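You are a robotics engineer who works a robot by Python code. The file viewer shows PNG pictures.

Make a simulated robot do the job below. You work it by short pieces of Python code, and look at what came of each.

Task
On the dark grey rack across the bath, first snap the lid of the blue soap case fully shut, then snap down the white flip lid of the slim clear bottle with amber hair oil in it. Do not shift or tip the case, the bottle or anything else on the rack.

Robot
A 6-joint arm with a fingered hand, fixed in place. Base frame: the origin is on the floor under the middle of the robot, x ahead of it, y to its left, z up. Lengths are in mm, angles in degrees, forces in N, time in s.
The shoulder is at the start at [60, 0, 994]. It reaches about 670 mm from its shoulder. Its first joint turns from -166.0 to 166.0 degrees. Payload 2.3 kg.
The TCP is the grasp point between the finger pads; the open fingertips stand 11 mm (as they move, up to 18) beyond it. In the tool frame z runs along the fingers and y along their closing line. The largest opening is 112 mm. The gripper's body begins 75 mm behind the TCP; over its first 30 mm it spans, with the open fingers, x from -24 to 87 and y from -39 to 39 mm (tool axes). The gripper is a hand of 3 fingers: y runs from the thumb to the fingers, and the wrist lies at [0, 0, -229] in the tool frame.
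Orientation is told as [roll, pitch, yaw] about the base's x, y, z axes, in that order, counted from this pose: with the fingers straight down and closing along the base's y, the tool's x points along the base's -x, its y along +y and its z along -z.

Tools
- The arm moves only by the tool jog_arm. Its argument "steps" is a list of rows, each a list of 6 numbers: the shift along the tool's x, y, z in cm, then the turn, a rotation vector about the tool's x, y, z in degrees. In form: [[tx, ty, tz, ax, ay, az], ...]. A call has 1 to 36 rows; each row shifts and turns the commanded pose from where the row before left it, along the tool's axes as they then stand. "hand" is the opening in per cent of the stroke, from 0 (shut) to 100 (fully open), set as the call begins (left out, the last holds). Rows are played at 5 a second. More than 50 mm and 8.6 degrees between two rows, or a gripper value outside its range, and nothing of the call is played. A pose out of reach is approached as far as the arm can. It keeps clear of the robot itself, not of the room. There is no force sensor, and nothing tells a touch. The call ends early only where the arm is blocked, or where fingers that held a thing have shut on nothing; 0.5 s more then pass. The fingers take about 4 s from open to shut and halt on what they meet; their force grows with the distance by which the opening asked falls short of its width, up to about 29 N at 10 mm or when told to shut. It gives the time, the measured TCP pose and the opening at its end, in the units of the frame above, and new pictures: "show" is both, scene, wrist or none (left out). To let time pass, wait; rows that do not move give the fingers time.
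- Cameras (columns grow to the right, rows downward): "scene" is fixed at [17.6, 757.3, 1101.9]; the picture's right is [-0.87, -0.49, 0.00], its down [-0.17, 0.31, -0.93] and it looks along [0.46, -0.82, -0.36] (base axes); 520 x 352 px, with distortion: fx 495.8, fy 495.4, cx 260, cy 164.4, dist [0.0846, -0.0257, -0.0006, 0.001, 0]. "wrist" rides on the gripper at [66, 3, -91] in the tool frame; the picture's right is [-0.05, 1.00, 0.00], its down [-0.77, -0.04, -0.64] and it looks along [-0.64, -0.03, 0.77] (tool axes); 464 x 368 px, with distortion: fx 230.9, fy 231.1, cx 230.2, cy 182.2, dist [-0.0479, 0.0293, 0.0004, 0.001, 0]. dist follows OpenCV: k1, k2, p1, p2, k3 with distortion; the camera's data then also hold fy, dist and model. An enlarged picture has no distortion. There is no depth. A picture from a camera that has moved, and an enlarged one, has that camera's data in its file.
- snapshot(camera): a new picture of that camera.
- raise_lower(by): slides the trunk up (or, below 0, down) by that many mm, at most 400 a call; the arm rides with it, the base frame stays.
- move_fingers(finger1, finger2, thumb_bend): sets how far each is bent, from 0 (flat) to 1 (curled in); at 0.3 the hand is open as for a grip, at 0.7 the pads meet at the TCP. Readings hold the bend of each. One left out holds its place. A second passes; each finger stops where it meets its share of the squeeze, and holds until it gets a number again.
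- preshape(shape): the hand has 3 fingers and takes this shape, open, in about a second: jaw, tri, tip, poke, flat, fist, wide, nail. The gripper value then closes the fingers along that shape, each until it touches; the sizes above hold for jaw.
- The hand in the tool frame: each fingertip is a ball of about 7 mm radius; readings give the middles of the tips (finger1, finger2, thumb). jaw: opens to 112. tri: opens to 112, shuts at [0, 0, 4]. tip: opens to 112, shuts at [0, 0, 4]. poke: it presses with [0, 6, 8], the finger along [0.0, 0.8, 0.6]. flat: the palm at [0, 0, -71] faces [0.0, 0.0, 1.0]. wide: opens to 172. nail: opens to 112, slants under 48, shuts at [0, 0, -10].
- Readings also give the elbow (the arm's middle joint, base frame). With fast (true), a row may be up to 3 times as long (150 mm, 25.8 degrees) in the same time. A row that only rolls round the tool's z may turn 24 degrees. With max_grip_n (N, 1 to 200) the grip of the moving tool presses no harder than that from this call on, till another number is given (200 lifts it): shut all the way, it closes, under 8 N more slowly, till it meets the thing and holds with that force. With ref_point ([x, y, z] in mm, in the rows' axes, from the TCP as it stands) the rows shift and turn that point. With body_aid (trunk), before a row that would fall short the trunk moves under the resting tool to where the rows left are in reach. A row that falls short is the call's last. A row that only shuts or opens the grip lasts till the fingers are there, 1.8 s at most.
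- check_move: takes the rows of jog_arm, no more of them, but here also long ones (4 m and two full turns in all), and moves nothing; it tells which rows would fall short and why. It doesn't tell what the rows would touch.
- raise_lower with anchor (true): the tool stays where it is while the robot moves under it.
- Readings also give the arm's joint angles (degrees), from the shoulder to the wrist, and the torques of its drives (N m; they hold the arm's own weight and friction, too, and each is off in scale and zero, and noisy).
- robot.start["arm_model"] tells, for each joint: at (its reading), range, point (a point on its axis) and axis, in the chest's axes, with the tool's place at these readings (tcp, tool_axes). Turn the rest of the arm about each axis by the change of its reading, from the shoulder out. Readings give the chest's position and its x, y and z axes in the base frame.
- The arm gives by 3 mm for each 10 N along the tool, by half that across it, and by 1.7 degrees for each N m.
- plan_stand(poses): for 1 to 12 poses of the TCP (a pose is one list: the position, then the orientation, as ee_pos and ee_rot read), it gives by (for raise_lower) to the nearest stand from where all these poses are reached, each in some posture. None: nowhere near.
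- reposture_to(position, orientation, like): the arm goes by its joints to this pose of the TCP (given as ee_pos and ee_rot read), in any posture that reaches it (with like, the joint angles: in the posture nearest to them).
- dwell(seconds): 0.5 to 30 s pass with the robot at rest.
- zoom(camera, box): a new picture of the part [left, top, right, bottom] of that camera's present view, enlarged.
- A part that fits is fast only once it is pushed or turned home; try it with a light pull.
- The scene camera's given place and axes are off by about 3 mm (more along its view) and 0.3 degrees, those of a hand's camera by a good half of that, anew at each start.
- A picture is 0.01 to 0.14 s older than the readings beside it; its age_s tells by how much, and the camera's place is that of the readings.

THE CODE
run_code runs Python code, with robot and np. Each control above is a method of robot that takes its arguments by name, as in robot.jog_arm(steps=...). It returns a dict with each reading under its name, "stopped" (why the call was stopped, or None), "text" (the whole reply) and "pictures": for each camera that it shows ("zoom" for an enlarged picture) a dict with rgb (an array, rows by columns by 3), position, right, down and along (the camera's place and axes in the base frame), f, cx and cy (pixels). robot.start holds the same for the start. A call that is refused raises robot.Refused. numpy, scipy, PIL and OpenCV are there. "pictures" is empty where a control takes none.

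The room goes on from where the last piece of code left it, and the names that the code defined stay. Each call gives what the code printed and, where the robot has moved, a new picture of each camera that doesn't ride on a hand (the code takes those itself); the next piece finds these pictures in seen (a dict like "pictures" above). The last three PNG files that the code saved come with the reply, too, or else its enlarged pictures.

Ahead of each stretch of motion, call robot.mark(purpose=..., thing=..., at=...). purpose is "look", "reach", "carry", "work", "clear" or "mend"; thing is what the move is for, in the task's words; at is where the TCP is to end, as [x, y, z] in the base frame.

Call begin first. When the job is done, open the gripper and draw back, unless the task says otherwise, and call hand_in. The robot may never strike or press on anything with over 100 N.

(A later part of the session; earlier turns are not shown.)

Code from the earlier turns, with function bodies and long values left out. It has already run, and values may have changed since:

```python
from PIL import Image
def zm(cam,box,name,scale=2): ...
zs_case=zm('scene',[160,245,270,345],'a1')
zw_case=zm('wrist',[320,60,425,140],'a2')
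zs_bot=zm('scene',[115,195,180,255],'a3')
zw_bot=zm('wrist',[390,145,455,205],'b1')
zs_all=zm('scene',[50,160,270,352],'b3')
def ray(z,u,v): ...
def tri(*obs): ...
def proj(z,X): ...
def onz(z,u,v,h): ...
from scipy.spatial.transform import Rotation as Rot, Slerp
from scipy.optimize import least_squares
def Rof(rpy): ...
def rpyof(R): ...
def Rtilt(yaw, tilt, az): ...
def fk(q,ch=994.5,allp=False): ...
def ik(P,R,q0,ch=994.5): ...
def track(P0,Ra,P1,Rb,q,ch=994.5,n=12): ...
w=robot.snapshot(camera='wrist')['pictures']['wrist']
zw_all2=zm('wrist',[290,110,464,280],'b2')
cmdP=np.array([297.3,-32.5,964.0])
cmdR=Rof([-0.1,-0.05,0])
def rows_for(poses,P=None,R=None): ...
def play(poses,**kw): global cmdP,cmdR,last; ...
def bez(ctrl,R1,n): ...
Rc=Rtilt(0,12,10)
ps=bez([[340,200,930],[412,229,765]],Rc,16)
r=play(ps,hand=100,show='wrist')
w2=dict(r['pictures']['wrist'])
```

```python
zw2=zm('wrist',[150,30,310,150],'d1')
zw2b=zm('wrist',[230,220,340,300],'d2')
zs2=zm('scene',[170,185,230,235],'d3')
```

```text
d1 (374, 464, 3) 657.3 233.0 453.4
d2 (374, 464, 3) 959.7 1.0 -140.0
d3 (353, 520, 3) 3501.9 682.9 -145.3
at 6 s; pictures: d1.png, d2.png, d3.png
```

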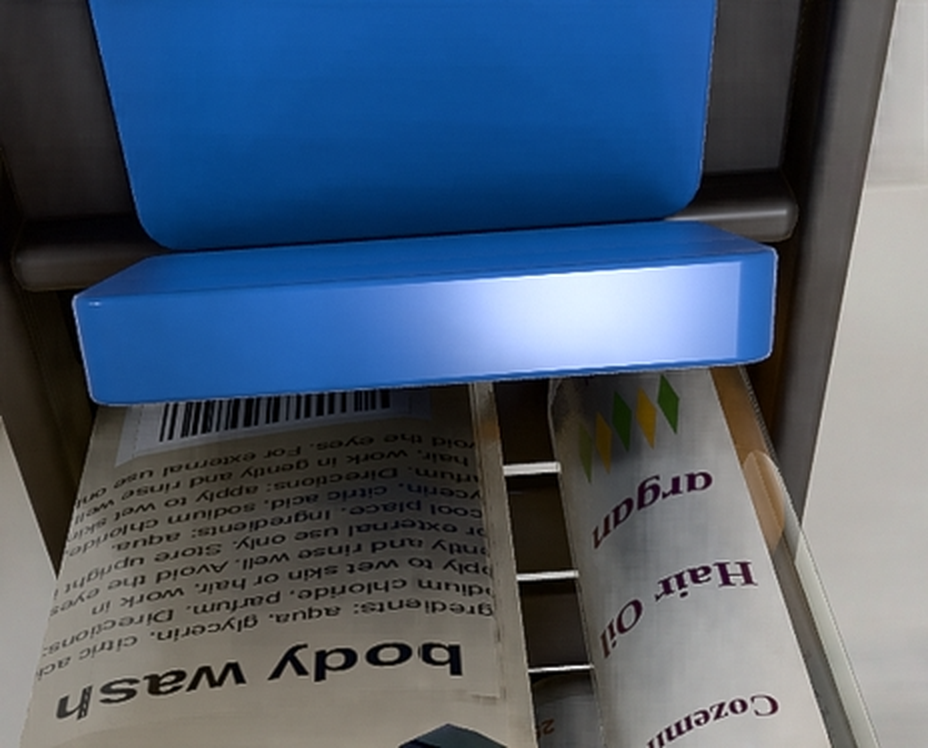

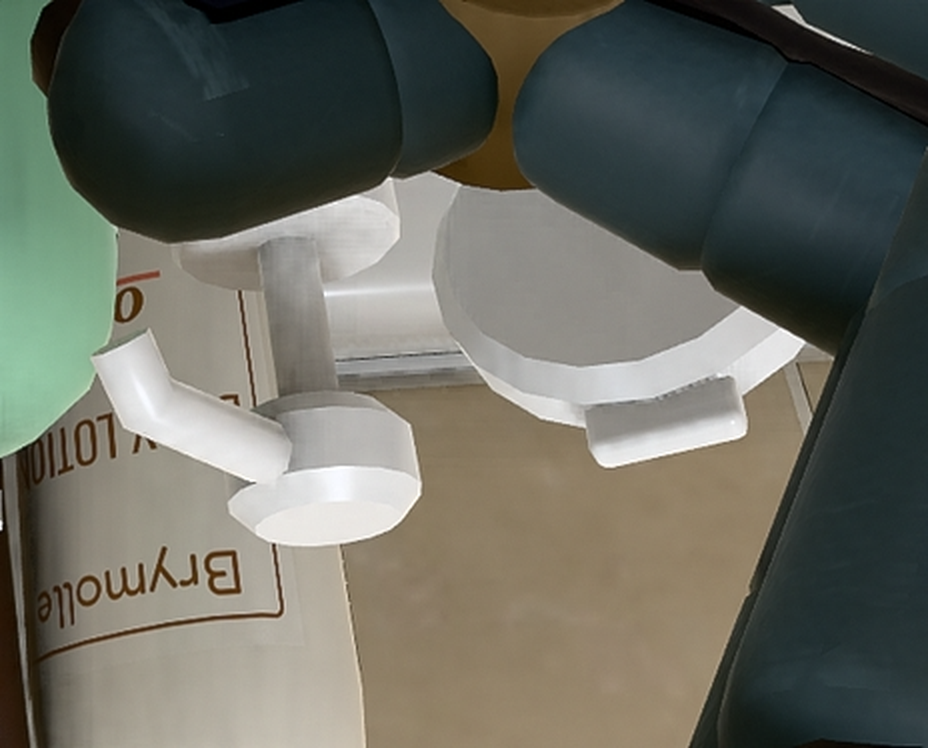

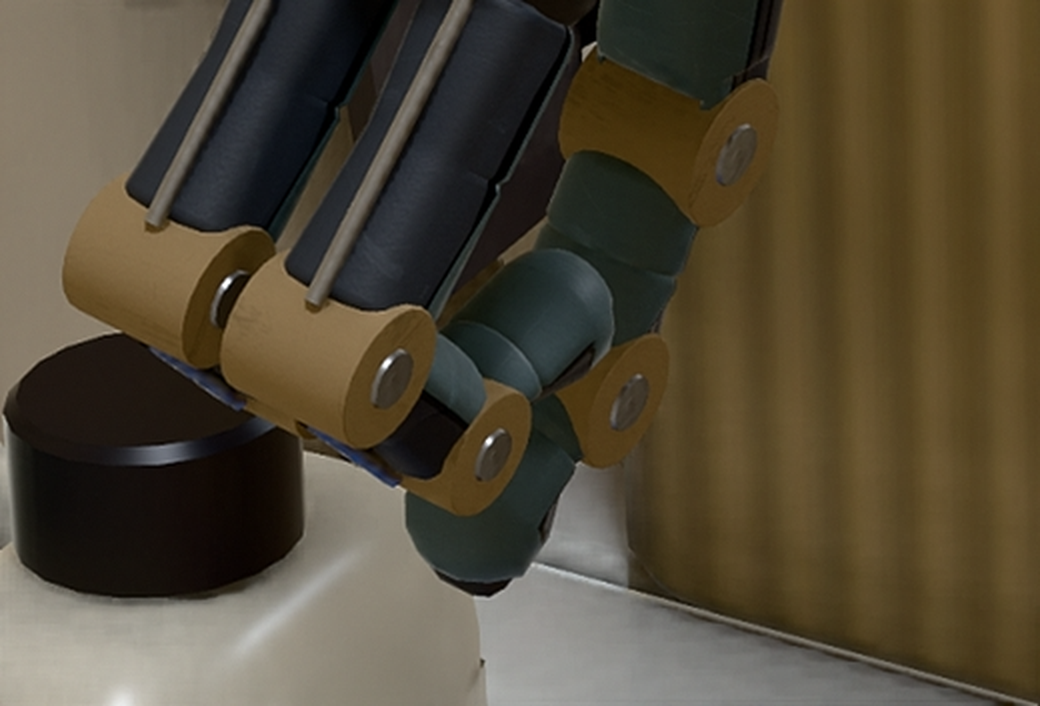

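```python
def tipw(r,i=2): return np.array(r['ee_pos'])+Rof(r['ee_rot'])@np.array(r['fingertips'][i])
T=tipw(last);print(T,proj(zs2,T),'seen ~ (477,517)',proj(zs2,tipw(last,0)),'seen ~(550,312)',proj(w2,T),'seen ~ (459,329)')
print('mm/px',np.dot(T-zs2['position'],zs2['along'])/zs2['f']/2)
for name,a,b,c in [('in -y',(545,103),(335,531),(84,296)),('in +y',(315,291),(769,509),(770,248)),('out -y',(499,71),(328,592),(101,405)),('out +y',(270,260),(762,571),(765,360)),('base back -y',(492,286),(207,502),(150,242)),('base back +y',(261,493),(595,485),(690,208))]:
    print(name,'ww',tri((zw_case,*b),(zw2,*c)),'sw2',tri((zs_case,*a),(zw2,*c)))
print('tab +y',tri((zw_bot,667,572),(zw2b,744,432)),tri((zs_bot,400,140),(zw2b,744,432)))
print('tab -y',tri((zw_bot,563,607),(zw2b,601,463)),tri((zs_bot,422,91),(zw2b,601,463)))
print('pump top',tri((zs_all,295,153),(zw2b,325,522)),'nozzle',tri((zs_all,388,170),(zw2b,122,343)))
print('body wash b',tri((zs_all,581,352),(zw2,455,659)),'h',tri((zs_all,652,296),(zw2,66,703)))
print('Hair H',tri((zs_case,135,222),(zw2,738,574)))
```

```text
[412.69281651 230.16057661 759.00257645] [[524.94935246 537.03438036]] seen ~ (477,517) [[597.34116178 347.24984595]] seen ~(550,312) [[461.12005036 325.07888406]] seen ~ (459,329)
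mm/px 0.10456409518500455
in -y ww (array([408.6, 186.2, 672.1]), [0.2, 0.2]) sw2 (array([409.5, 187.5, 674.5]), [2.1, 2.1])
in +y ww (array([409.6, 273.6, 669.2]), [0.1, 0.1]) sw2 (array([409. , 272.8, 675.9]), [2.3, 2.3])
out -y ww (array([419.9, 186. , 677.4]), [0.3, 0.3]) sw2 (array([422.2, 186.7, 678.3]), [2.3, 2.3])
out +y ww (array([420.3, 273. , 675.9]), [0.6, 0.6]) sw2 (array([420.9, 272.8, 679.6]), [1.7, 1.7])
base back -y ww (array([425.4, 185.1, 619. ]), [0.2, 0.2]) sw2 (array([427.5, 185.8, 619.1]), [2.0, 2.0])
base back +y ww (array([426.6, 273. , 616.8]), [0.4, 0.4]) sw2 (array([427.4, 273.1, 619.6]), [1.6, 1.6])
tab +y (array([479.3, 281.3, 791.2]), [0.8, 0.8]) (array([482.5, 282.9, 791.1]), [0.3, 0.3])
tab -y (array([484.9, 271.6, 791.1]), [0.8, 0.8]) (array([488. , 272.7, 791.6]), [0.8, 0.8])
pump top (array([580.8, 262.3, 768.5]), [0.8, 0.8]) nozzle (array([552.7, 237.8, 755.8]), [1.7, 1.7])
body wash b (array([458.4, 230.1, 690.2]), [1.8, 1.8]) h (array([465.5, 170.2, 685.6]), [1.6, 1.6])
Hair H (array([456.1, 273.7, 677.6]), [1.7, 1.7])
at 6 s; pictures: none, as the robot has not moved
```

```python
VR={'w0':Rof(robot.start['ee_rot']),'w2':Rof(last['ee_rot'])}
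obs=[] # (point, view, z, u, v, sigma_mm)
def add(n,view,z,u,v,s=0.7): obs.append((n,view,z,u,v,s))
for name,a,b,c in [('in-y',(545,103),(335,531),(84,296)),('in+y',(315,291),(769,509),(770,248)),('out-y',(499,71),(328,592),(101,405)),('out+y',(270,260),(762,571),(765,360)),('bb-y',(492,286),(207,502),(150,242)),('bb+y',(261,493),(595,485),(690,208))]:
    add(name,'s',zs_case,*a,1);add(name,'w0',zw_case,*b,1);add(name,'w2',zw2,*c,1)
add('bf-y','s',zs_case,695,356,1);add('bf-y','w0',zw_case,272,241,1)
add('bf+y','s',zs_case,478,579,1);add('bf+y','w0',zw_case,694,220,1)
add('ori','s',zs_bot,506,366,.3);add('ori','w0',zw_bot,424,367,.3)
add('tab+y','s',zs_bot,400,140);add('tab+y','w0',zw_bot,667,572);add('tab+y','w2',zw2b,744,432)
add('tab-y','s',zs_bot,422,91);add('tab-y','w0',zw_bot,563,607);add('tab-y','w2',zw2b,601,463)
add('pump','s',zs_all,295,153);add('pump','w2',zw2b,325,522)
add('bwb','s',zs_all,581,352);add('bwb','w2',zw2,455,659)
add('bwcap','s',zs_bot,827,207);add('bwcap','w0',zw_all2,512,282)
known={'T2':tipw(last),'F2':tipw(last,0)}
add('T2','s',zs2,477,517);add('F2','s',zs2,550,312);add('T2','w2',w2,459,329)
def corr(z,view,x,views):
    z=dict(z)
    if view=='s': dt=x[0:3];dR=Rot.from_rotvec(x[3:6],degrees=True).as_matrix()
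    else:
        i=12+6*views.index(view);R=VR[view]
        dt=R@x[6:9]+x[i:i+3];dR=Rot.from_rotvec(R@x[9:12]+x[i+3:i+6],degrees=True).as_matrix()
    z['position']=np.array(z['position'])+dt
    for k in ['right','down','along']: z[k]=dR@np.array(z[k])
    return z
def bundle():
    global BX,BV,BP
    views=list(VR);names=[n for n in dict.fromkeys(o[0] for o in obs) if n not in known]
    nc=12+6*len(views);sig=np.r_[[3]*3,[.3]*3,[1.7]*3,[.17]*3,([.3]*3+[.1]*3)*len(views)]
    x0=np.r_[np.zeros(nc),np.concatenate([tri(*[(o[2],o[3],o[4]) for o in obs if o[0]==n])[0] for n in names])]
    def f(x):
        res=[x[:nc]/sig]
        for n,view,z,u,v,s in obs:
            X=known[n] if n in known else x[nc+3*names.index(n):][:3]
            p,d=ray(corr(z,view,x,views),u,v);res.append(np.cross(X-p,d)/s)
        return np.concatenate(res)
    s=least_squares(f,x0);BX=s.x;BV=views
    BP={n:s.x[nc+3*i:][:3] for i,n in enumerate(names)}
    print('cost',s.cost,s.x[:nc].round(2))
    for n in names: print(n,BP[n].round(1))
bundle()
```

```text
cost 8.474858310582126 [-1.98 -0.05 -0.9   0.13  0.03 -0.28  0.88  0.3   0.82 -0.1   0.   -0.05
  0.01  0.06  0.04  0.05 -0.04  0.03 -0.03 -0.05 -0.08 -0.01  0.04 -0.01]
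in-y [406.9 187.2 672.9]
in+y [406.4 272.1 674.1]
out-y [418.5 187.1 677.6]
out+y [417.6 272.5 678.6]
bb-y [424.1 186.5 618.6]
bb+y [424.2 273.1 618.8]
bf-y [368.4 186.  617.4]
bf+y [368.1 272.6 617.5]
ori [472.8 272.3 755.5]
tab+y [477.7 282.1 790.5]
tab-y [482.9 272.1 791. ]
pump [573.8 262.3 768.4]
bwb [454.  230.5 690.2]
bwcap [478.3 201.7 744.5]
at 6 s; pictures: none, as the robot has not moved
```

```python
TIP=np.array([0,0.2,3.9])
def at_tip(c,R): return (np.array(c,float)-R@TIP,R)
H1=np.array([426.2,229.5,618.5])
def case_c(th,a,n):
    t=np.radians(th);return H1+a*np.array([-np.cos(t),0,np.sin(t)])+n*np.array([np.sin(t),0,np.cos(t)])
off=np.array(last['ee_pos'])-cmdP;print(off)
tgt=at_tip(case_c(70.4,57,24)-off,Rc)[0]
ps=bez([[tgt[0]+2,tgt[1],725],tgt],Rc,8)
print(tgt,robot.check_move(steps=rows_for(ps))['text'])
robot.mark(purpose='reach',thing='lid of the blue soap case',at=tgt.round().tolist())
r=play(ps,show='wrist')
def look(r,box=[120,180,290,345]):
    global wl,sl_
    wl=dict(r['pictures']['wrist']);wl['scale']=2
    Image.fromarray(wl['rgb']).resize((928,736),Image.LANCZOS).save('w.png')
    sl_=zm('scene',box,'s')
    print('tip',tipw(r).round(1))
look(r)
```

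```text
[ 0.3  1.  -2.1]
[428.59084991 228.15932819 686.15566743] every row is in reach
fingertips at the last pose, as now bent (base frame): [[413.0, 236.0, 711.0], [433.0, 236.0, 715.0], [430.0, 228.0, 682.0]]
stopped None cmd [428.6 228.2 686.2] [  2.1 -11.8  -0.2]
  time_s 7.8
  ee_pos [428.9, 228.3, 684.8]
  ee_rot [2.3, -11.6, -0.4]
  gripper_width 0.0
  bend [0.81, 0.81, 0.34]
  fingertips [[10.3, 9.0, -27.6], [-9.7, 9.2, -28.0], [0.4, 0.0, 3.9]]
  joint angles [-33.9, 69.7, 0.0, 68.0, -18.0, 36.7, -58.4]
  joint torques [-0.04, -8.37, 0.11, -2.11, 0.01, -0.15, 0.06]
  chest position [-1.0, 2.7, 993.7]
s (353, 520, 3) 1071.6 378.0 -33.6
tip [429.3 228.5 680.9]
at 8 s; pictures: scene, w.png, s.png
```

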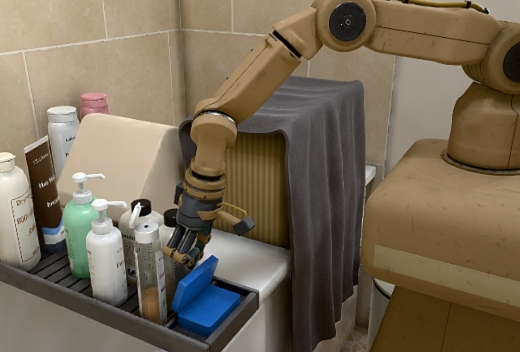

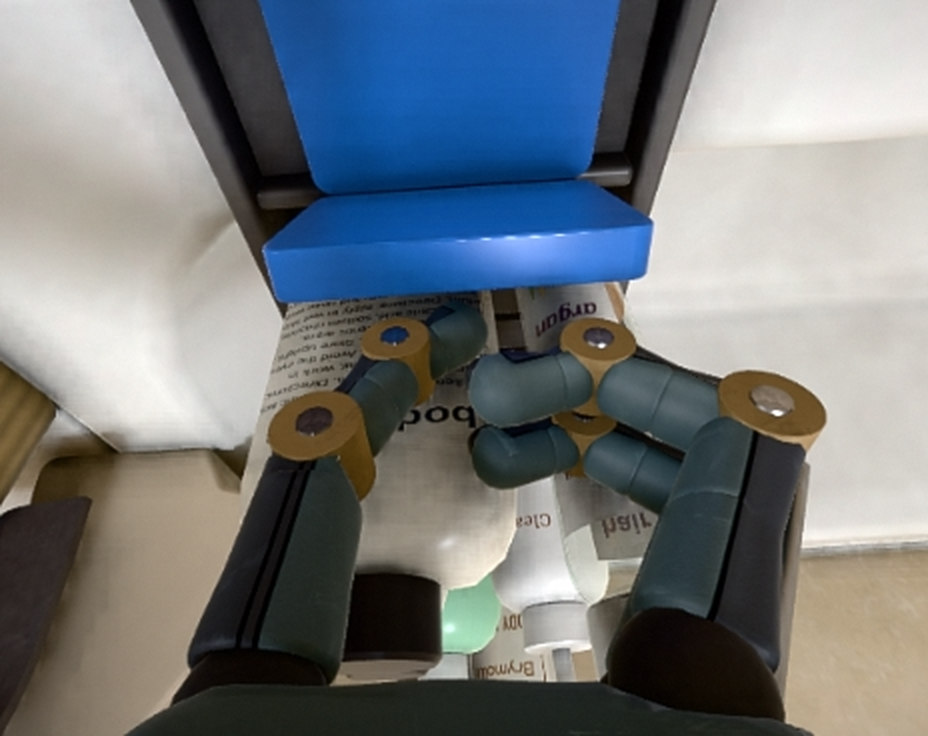

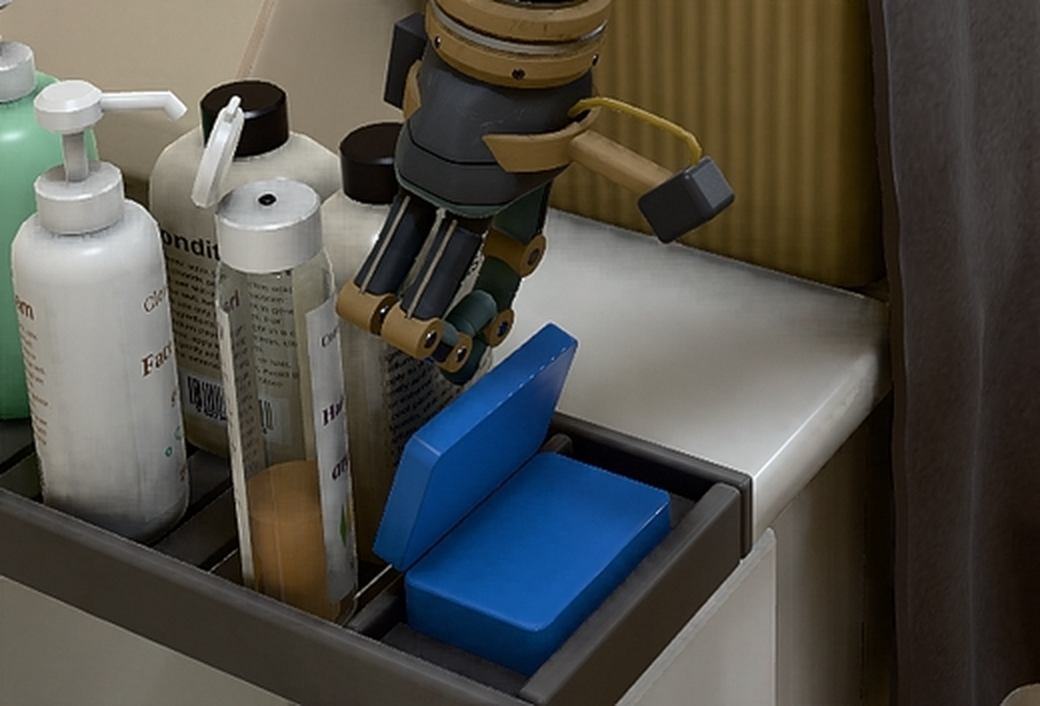

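```python
zw3=zm('wrist',[120,60,340,170],'d1');VR['w3']=Rof(last['ee_rot']);w3=wl
off=np.array(last['ee_pos'])-cmdP
ths=[70.4,66,60,53,46,39,32,25,19,14,10,7]
ps=[at_tip(case_c(t,56-np.radians(70.4-t)*7.5,20.2)-off,Rc) for t in ths]
robot.mark(purpose='work',thing='lid of the blue soap case',at=ps[-1][0].round().tolist())
r=play(ps,show='wrist')
look(r,[150,240,280,350])
```

```text
d1 (374, 464, 3) 478.4 232.8 328.4
stopped None cmd [380.2 229.  649.5] [  2.1 -11.8  -0.2]
  time_s 10.5
  ee_pos [381.0, 229.6, 648.4]
  ee_rot [2.3, -11.6, -0.4]
  gripper_width 0.0
  bend [0.81, 0.81, 0.34]
  fingertips [[10.3, 9.0, -27.6], [-9.7, 9.2, -28.0], [0.4, 0.0, 3.9]]
  joint angles [-38.5, 70.0, 0.0, 81.8, -22.5, 21.3, -40.8]
  joint torques [0.14, -7.76, 0.14, -1.86, 0.05, -0.08, -0.02]
  chest position [-1.1, 2.8, 993.7]
s (353, 520, 3) 1613.3 405.5 -244.9
tip [381.4 229.8 644.5]
at 11 s; pictures: scene, d1.png, w.png, s.png
```

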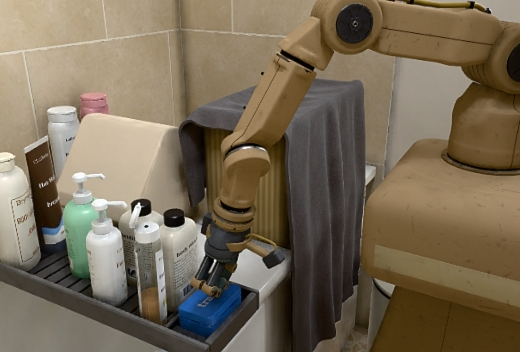

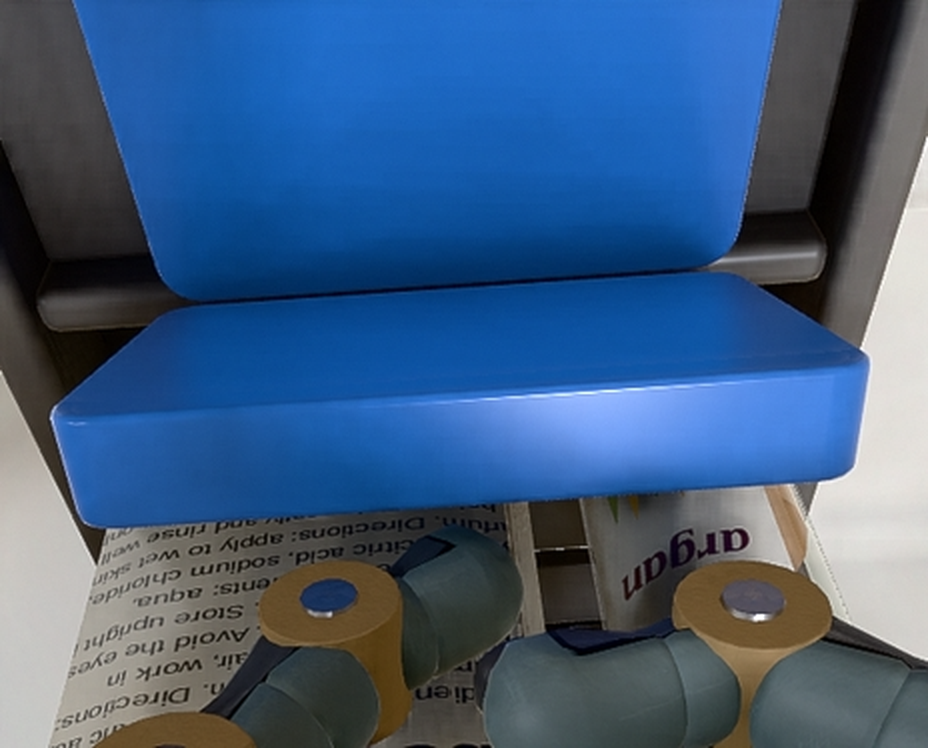

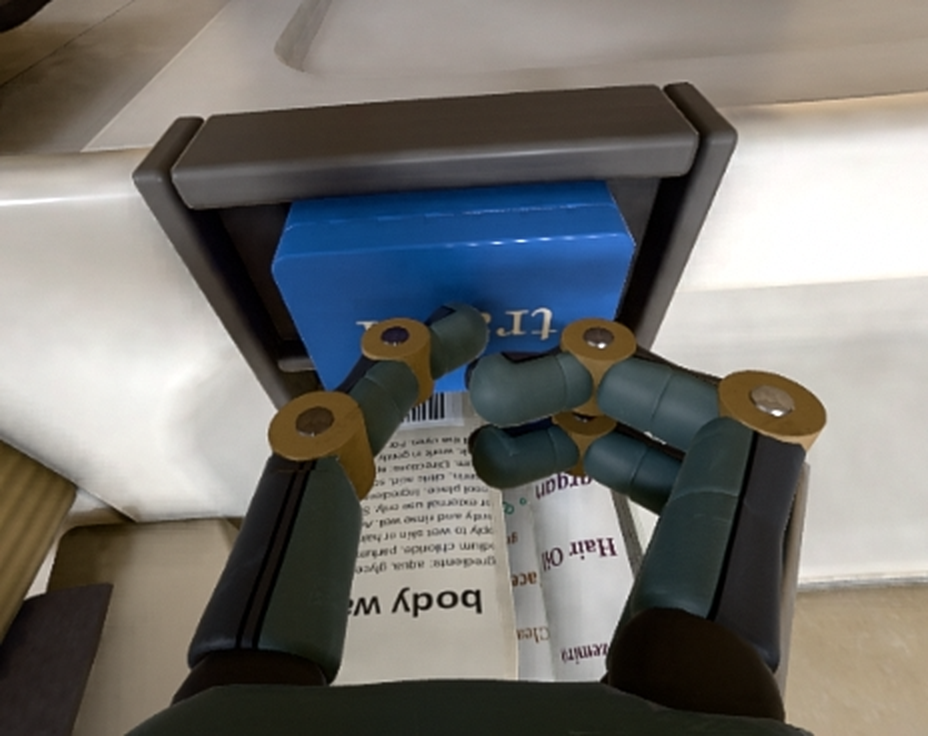

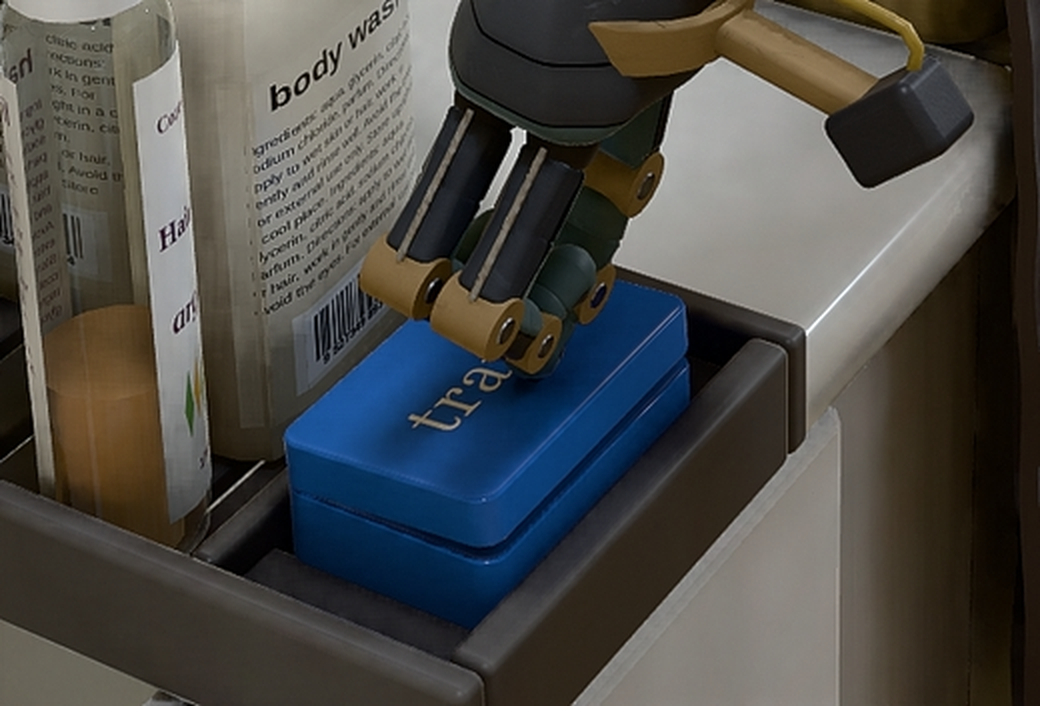

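```python
g0=zm('scene',[172,295,242,342],'g0')
tq0=np.array(last['joint torques'])
off=np.array(last['ee_pos'])-cmdP
ps=[at_tip(np.array([x,229.7,z])-off,Rc) for x,z in [(380.3,642),(379.6,639.5),(379.4,637.5),(379.4,636),(379.4,634.7),(379.4,634.7)]]
robot.mark(purpose='work',thing='lid of the blue soap case',at=ps[-1][0].round().tolist())
r=play(ps,show='wrist')
look(r,[172,295,242,342])
```

```text
g0 (353, 520, 3) 3712.8 654.1 -968.7
stopped None cmd [377.8 228.8 639.6] [  2.1 -11.8  -0.2]
  time_s 12.0
  ee_pos [377.4, 228.5, 642.0]
  ee_rot [2.4, -11.8, -0.4]
  gripper_width 0.0
  bend [0.81, 0.81, 0.35]
  fingertips [[10.3, 9.0, -27.6], [-9.7, 9.2, -28.0], [-0.6, 1.9, 1.9]]
  joint angles [-38.7, 71.0, 0.0, 81.9, -23.5, 20.0, -39.0]
  joint torques [-1.51, -3.33, 0.05, -0.31, 0.28, 0.02, -0.02]
  chest position [-1.9, 0.6, 993.7]
s (353, 520, 3) 3712.8 654.1 -968.7
tip [378.4 230.5 640.3]
at 12 s; pictures: scene, g0.png, w.png, s.png
```

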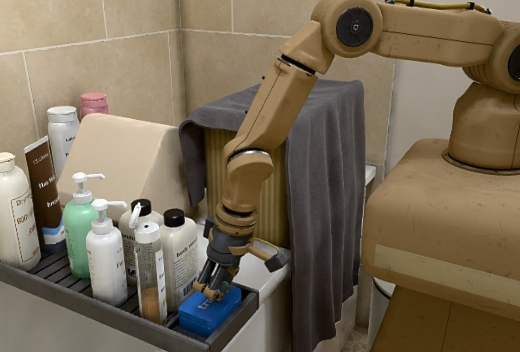

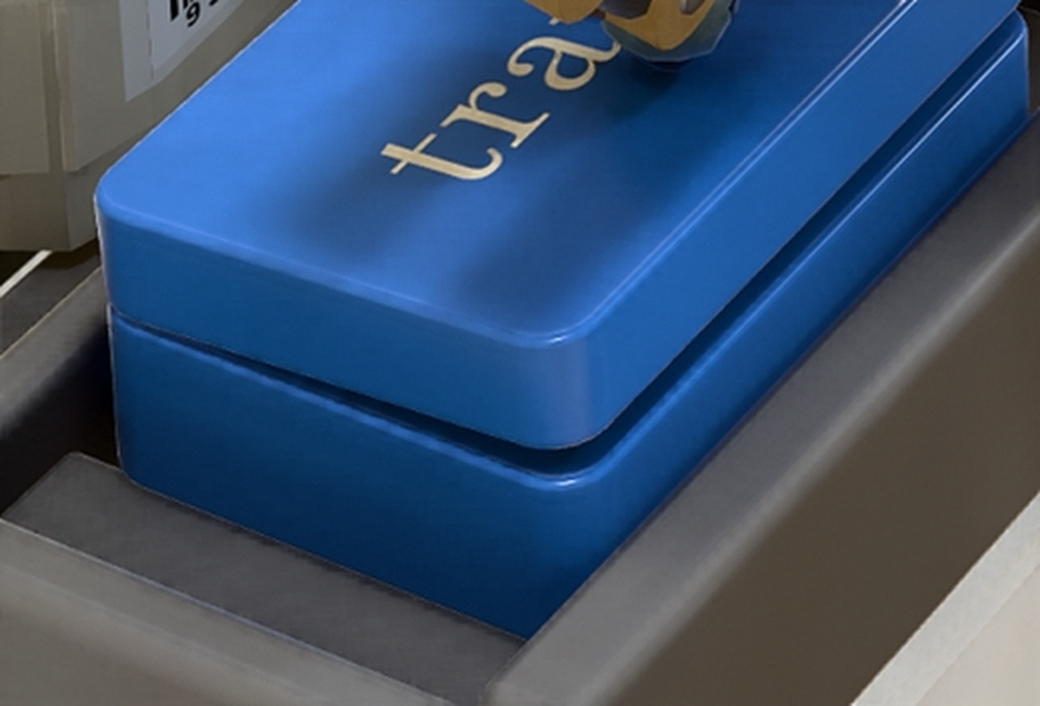

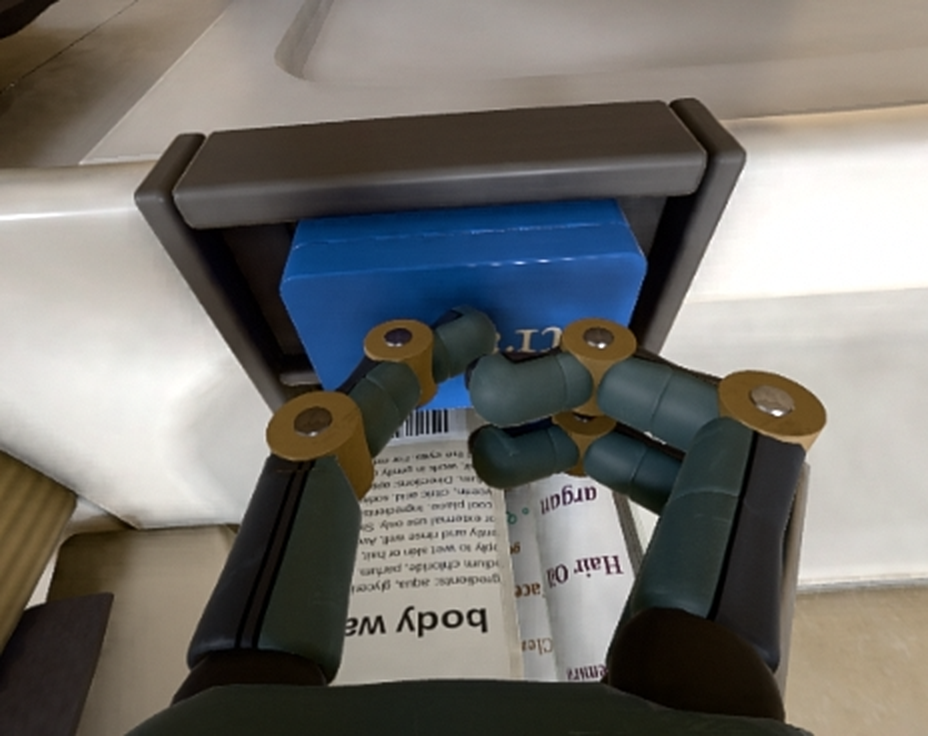

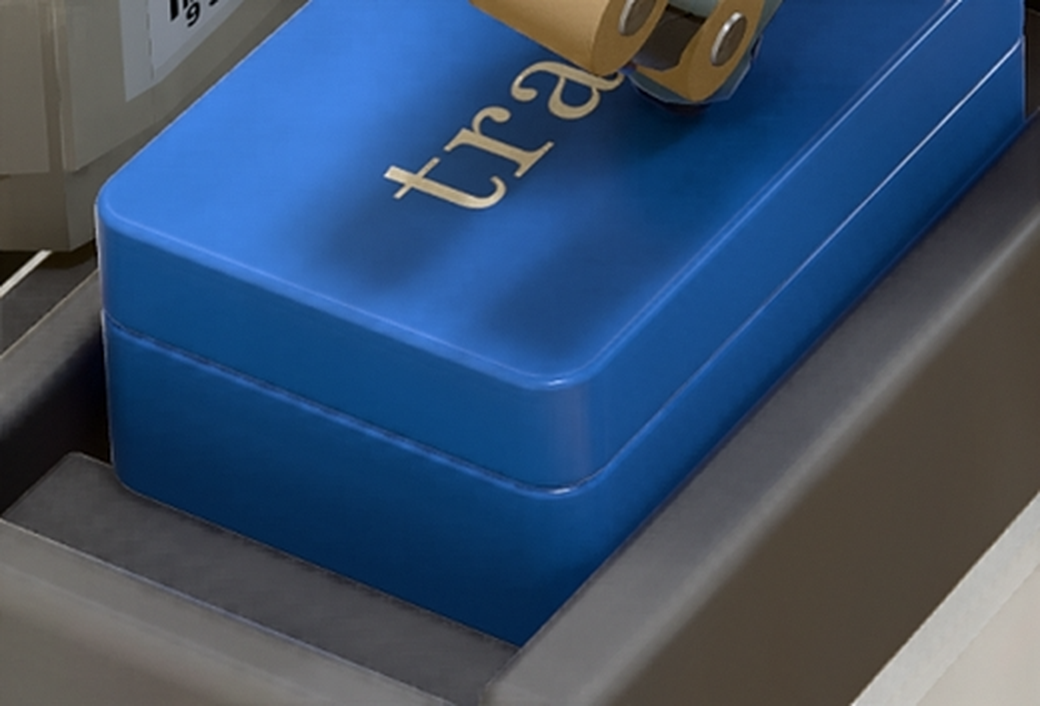

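```python
ps=[(cmdP+np.array(d),Rc) for d in [(0,0,3),(0,0,8),(0,0,17),(0.5,0,28),(1,0.5,36)]]
robot.mark(purpose='clear',thing='lid of the blue soap case',at=ps[-1][0].round().tolist())
r=play(ps,show='wrist')
look(r,[172,295,242,342])
```

```text
stopped None cmd [378.8 229.3 675.6] [  2.1 -11.8  -0.2]
  time_s 13.5
  ee_pos [378.7, 229.8, 676.3]
  ee_rot [2.4, -11.7, -0.4]
  gripper_width 0.0
  bend [0.81, 0.81, 0.34]
  fingertips [[10.3, 9.0, -27.6], [-9.7, 9.2, -28.0], [0.1, -0.1, 3.4]]
  joint angles [-38.6, 63.7, 0.0, 86.4, -21.7, 23.1, -42.6]
  joint torques [-0.24, -7.55, 0.11, -1.81, -0.02, -0.01, 0.01]
  chest position [-0.6, 2.5, 993.0]
s (353, 520, 3) 3712.8 654.1 -968.7
tip [379.3 229.8 672.9]
at 13 s; pictures: scene, w.png, s.png
```

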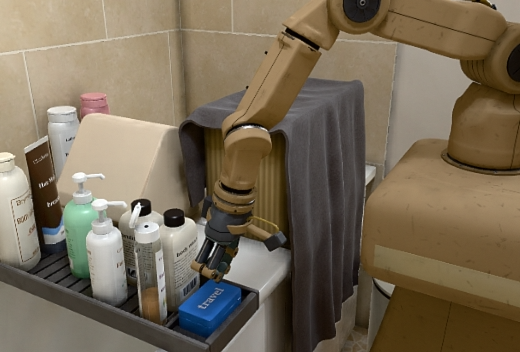

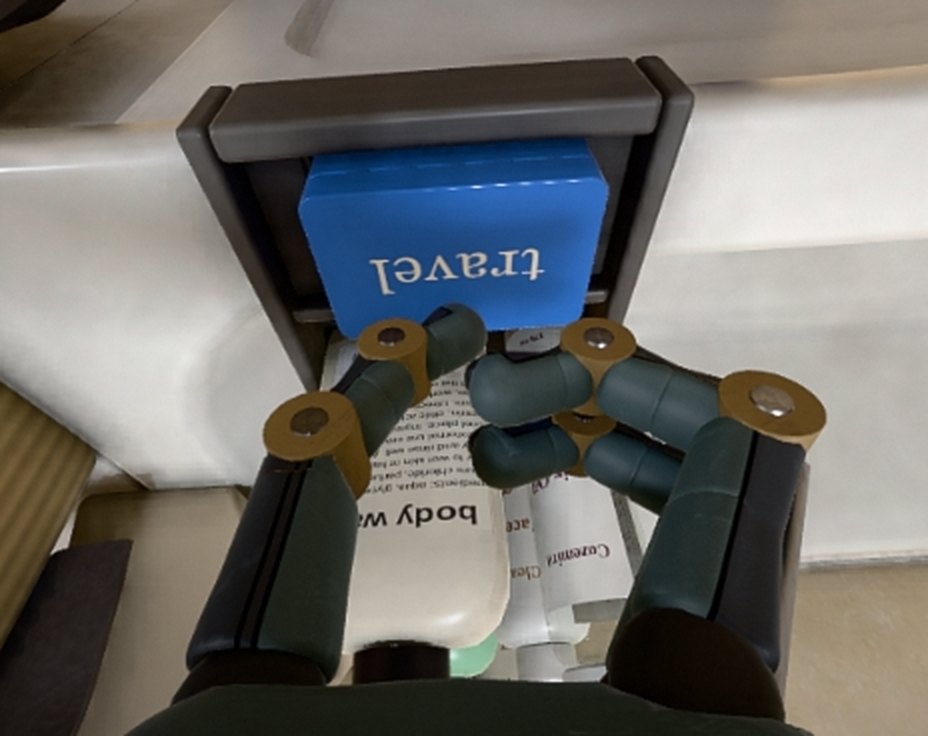

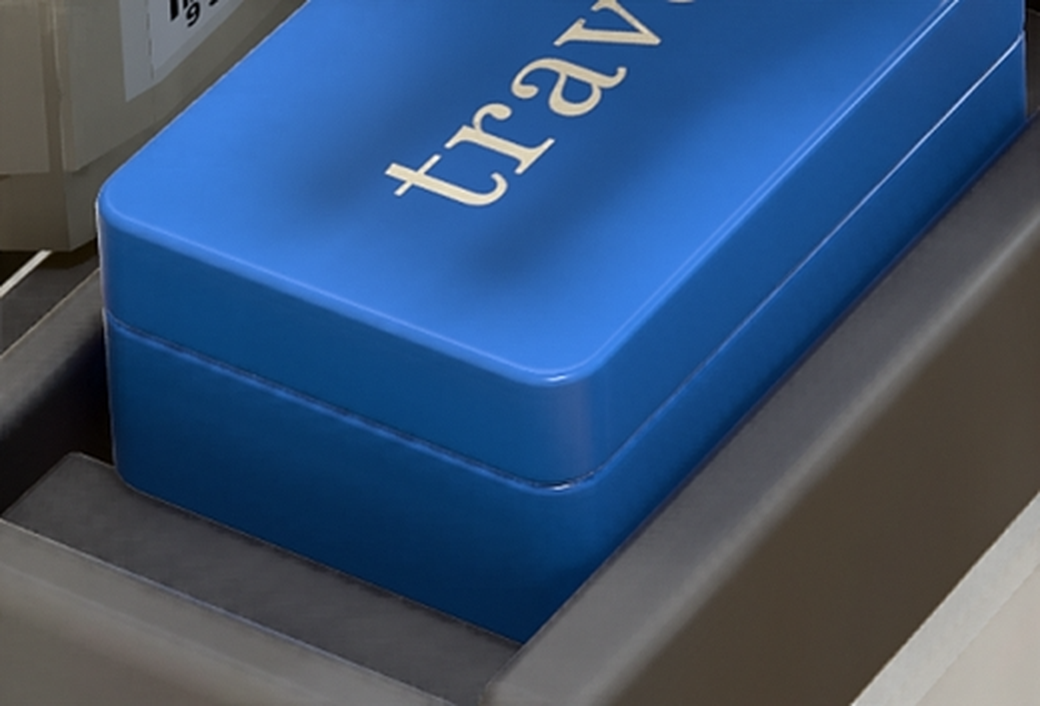

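```python
Rb=Rtilt(30,26,31)
ps=bez([[380,232,770],[405,240,822],[462,265,820]],Rb,13)
print(robot.check_move(steps=rows_for(ps+[at_tip([492,284,808],Rb),at_tip([492,284,790],Rb),at_tip([465,268,760],Rb)]))['text'])
robot.mark(purpose='reach',thing='white flip lid of the hair oil bottle',at=[462,265,820])
r=play(ps,show='wrist')
look(r,[100,165,200,255])
w4=wl;s4=sl_;VR['w4']=Rof(last['ee_rot']);known['T4']=tipw(last)
zw4=zm('wrist',[180,45,290,165],'d1')
```

```text
every row is in reach
fingertips at the last pose, as now bent (base frame): [[441.0, 264.0, 784.0], [456.0, 273.0, 792.0], [465.0, 268.0, 760.0]]
stopped None cmd [462. 265. 820.] [  0.5 -26.   29.9]
  time_s 16.5
  ee_pos [462.0, 264.8, 818.8]
  ee_rot [0.8, -26.0, 29.5]
  gripper_width 0.0
  bend [0.81, 0.81, 0.34]
  fingertips [[10.3, 9.0, -27.6], [-9.7, 9.2, -28.0], [0.1, -0.1, 3.4]]
  joint angles [-33.7, 48.5, 0.0, 77.0, -10.5, 33.2, -92.9]
  joint torques [0.19, -7.72, 0.15, -2.94, -0.01, -0.15, -0.01]
  chest position [-0.6, 2.5, 993.0]
s (353, 520, 3) 1950.7 690.0 -2.4
tip [463.2 265.4 815.7]
d1 (374, 464, 3) 706.8 217.4 426.4
at 16 s; pictures: scene, w.png, s.png, d1.png
```

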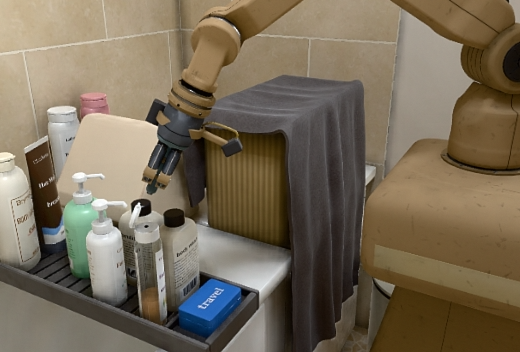

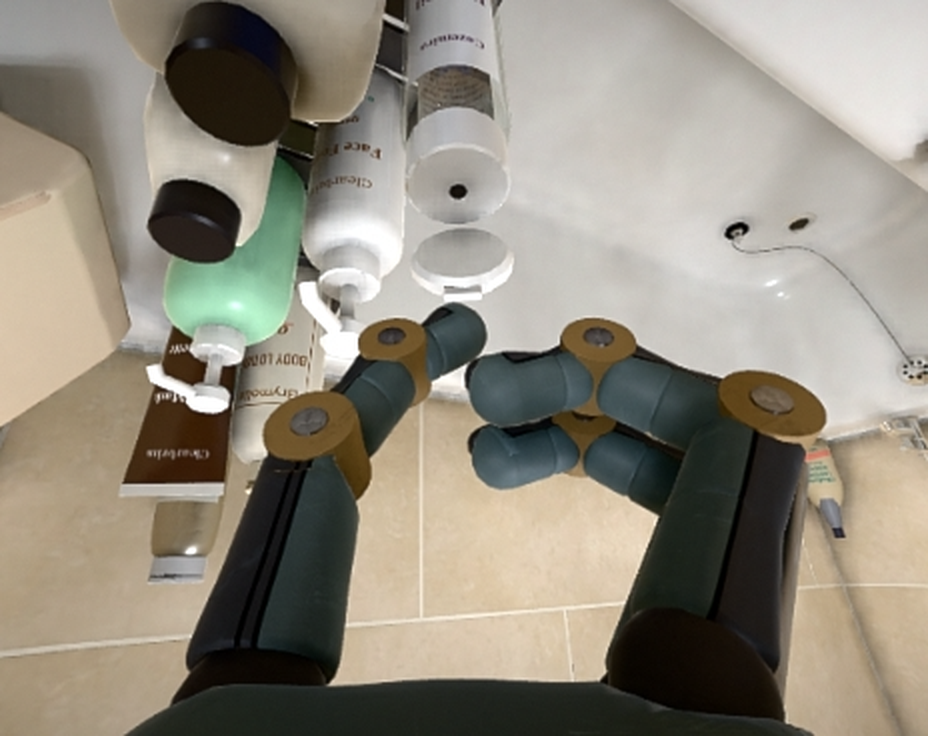

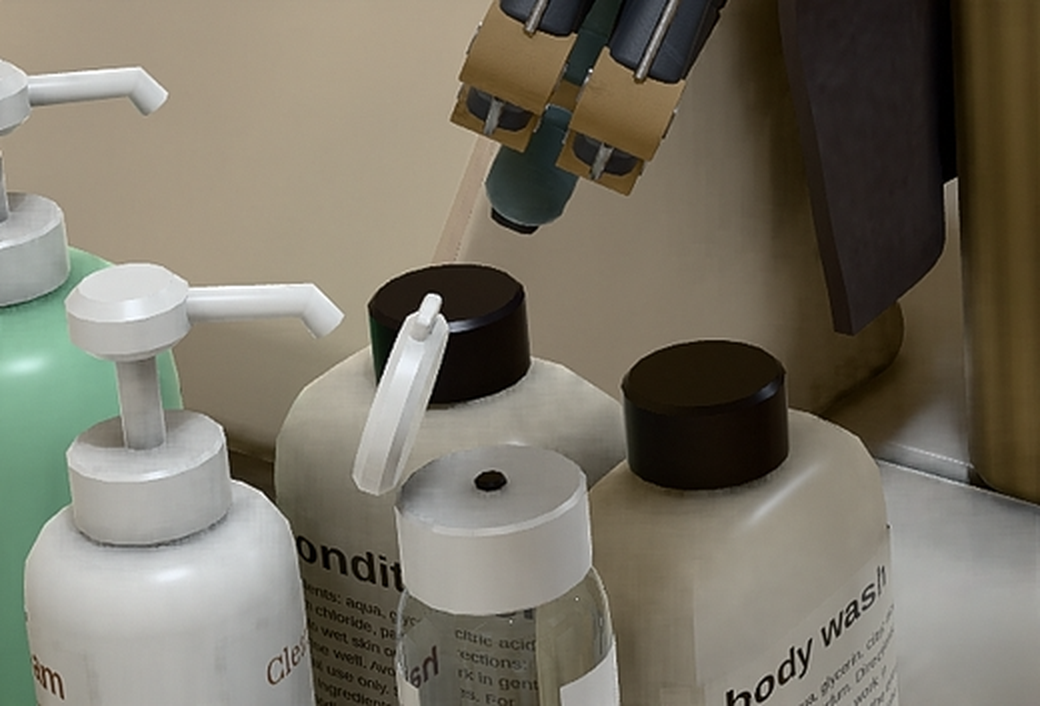

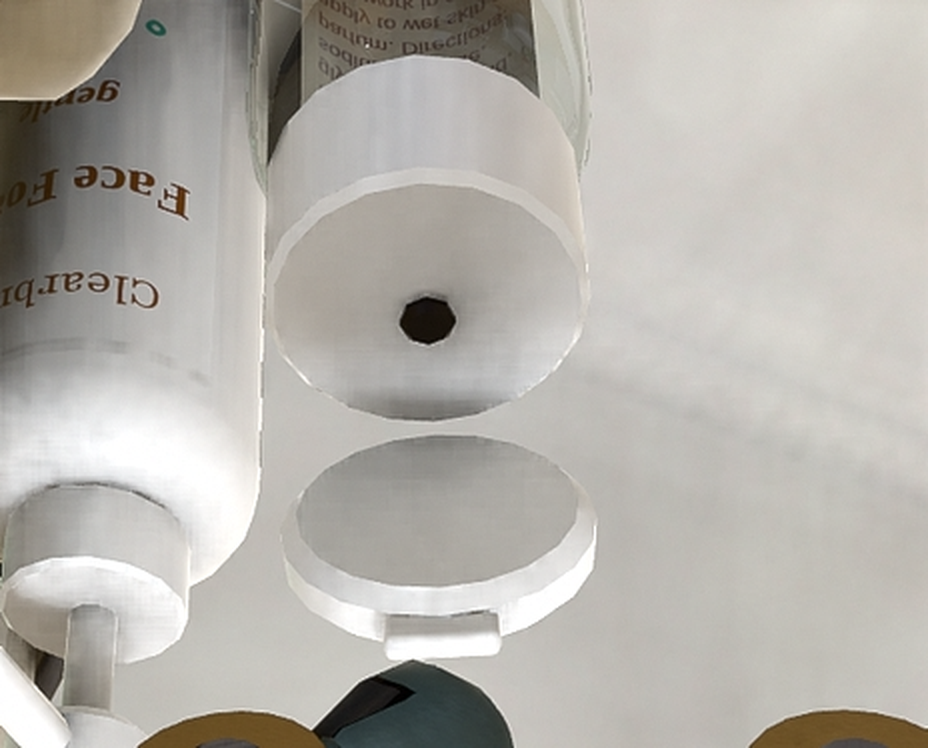

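```python
add('ori','w4',zw4,428,320,.3);add('tab+y','w4',zw4,498,650,.5);add('tab-y','w4',zw4,387,654,.5)
add('T4','s',s4,528,183,.5);add('T4','w4',w4,458,330,.7)
add('bwcap','w4',w4,224,94,.7)
for n,uv in [('in-y',(62,412)),('in+y',(862,354)),('out-y',(90,526)),('out+y',(845,476)),('bb-y',(172,292)),('bb+y',(736,257))]: add(n,'w3',zw3,*uv,1)
bundle()
C=lambda z,v: corr(z,v,BX,BV)
from PIL import ImageDraw
def lidpts(c,az,rh,zh,th,a0,rad,n):
    u=np.array([np.cos(np.radians(az)),np.sin(np.radians(az)),0]);v=np.array([-u[1],u[0],0]);Z=np.array([0,0,1.])
    t=np.radians(th);e1=-u*np.cos(t)+Z*np.sin(t);e2=u*np.sin(t)+Z*np.cos(t)
    Hh=np.array([c[0],c[1],zh])+rh*u;ph=np.linspace(0,2*np.pi,181)[:,None]
    return Hh+e1*(a0+rad*np.cos(ph))+v*rad*np.sin(ph)+e2*n
def dist2(z,pts,uvs):
    P=proj(z,pts);A=P[:-1];B=P[1:];out=[]
    sc=np.dot(pts.mean(0)-z['position'],z['along'])/z['f']/z['scale']
    for q in uvs:
        t=np.clip(((q-A)*(B-A)).sum(1)/((B-A)**2).sum(1),0,1);out.append(np.linalg.norm(A+t[:,None]*(B-A)-q,axis=1).min()*sc)
    return np.array(out)
cs,cw0,cw4=C(zs_bot,'s'),C(zw_bot,'w0'),C(zw4,'w4')
def fcap(x):
    p=lidpts(x[:2],0,0,x[2],0,0,x[3],0)
    return np.r_[dist2(cw4,p,np.array([(418,183),(475,187),(526,209),(565,248),(581,291),(367,195),(318,224),(283,265),(274,310),(433,419),(350,401),(520,392)])),
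                 dist2(cs,p,np.array([(490,443),(560,433),(620,410),(420,437),(380,412),(540,316),(470,319),(620,334)]))]
sc_=least_squares(fcap,[472.8,272.3,754,17]);print('cap',sc_.x.round(2),sc_.fun.round(1))
def flid(x):
    p=lidpts(sc_.x[:2],x[0],x[1],x[2],x[3],0,x[4],0)
    return np.r_[dist2(cw4,p,np.array([(437,435),(385,442),(335,462),(302,495),(297,528),(314,556),(350,575),(410,587),(476,585),(531,569),(566,543),(578,513),(560,473),(500,443)])),
                 dist2(cw0,p,np.array([(540,432),(460,447),(385,480),(362,515),(385,550),(450,563),(540,552),(620,522),(662,480),(640,445)])),
                 dist2(cs,p,np.array([(441,150),(425,220),(400,290),(372,360)]))]
sl2=least_squares(flid,[30,12,772,70,16]);print('lid inner face',sl2.x.round(2),sl2.fun.round(1))
def draw(z,curves,name):
    im=Image.fromarray(z['rgb']);im=im.resize((im.width*2,im.height*2),Image.LANCZOS);d=ImageDraw.Draw(im)
    for p,col in curves: d.line([tuple(q) for q in proj(z,p)],fill=col,width=1)
    im.save(name)
x=sl2.x
cur=[(lidpts(sc_.x[:2],0,0,sc_.x[2],0,0,sc_.x[3],0),'red'),(lidpts(sc_.x[:2],x[0],x[1],x[2],x[3],0,x[4],0),'red'),(lidpts(sc_.x[:2],x[0],x[1],x[2],x[3],0,x[4],6),'blue')]
draw(cs,cur,'e1.png');draw(cw4,cur,'e2.png');draw(cw0,cur,'e3.png')
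```

```text
cost 13.70737287979145 [-2.11  0.28 -0.91  0.17 -0.09 -0.35  0.62  0.67  0.42 -0.12  0.01 -0.03
  0.    0.04  0.04  0.04 -0.03  0.02 -0.05 -0.15 -0.05 -0.02  0.03 -0.04
  0.01  0.04  0.01  0.   -0.    0.   -0.02  0.11 -0.01  0.01  0.01  0.03]
in-y [407.  187.4 673.3]
in+y [406.4 272.3 674.4]
out-y [418.6 187.3 678.2]
out+y [417.9 272.5 679. ]
bb-y [424.2 186.6 619.2]
bb+y [424.4 273.7 619.6]
bf-y [368.5 186.4 617.7]
bf+y [368.3 273.  617.9]
ori [472.8 272.4 756.1]
tab+y [478.  282.1 791.3]
tab-y [483.1 272.  791.7]
pump [573.7 262.3 769.1]
bwb [454.  230.7 690.8]
bwcap [478.2 201.3 745.1]
cap [472.98 272.73 754.54  16.33] [0.1 0.1 0.3 0.3 0.1 0.3 0.4 0.  0.1 0.1 0.2 0.  0.2 0.5 1.2 0.2 0.3 0.1
 0.5 0.3]
lid inner face [ 29.06  11.13 771.5   70.09  15.34] [0.  0.1 0.1 0.1 0.1 0.3 0.2 0.1 0.2 0.4 0.4 0.1 0.2 0.2 0.2 0.  0.2 0.1
 0.1 0.1 0.5 0.7 0.4 0.2 0.2 0.2 0.1 0.1]
at 16 s; pictures: e1.png, e2.png, e3.png
```

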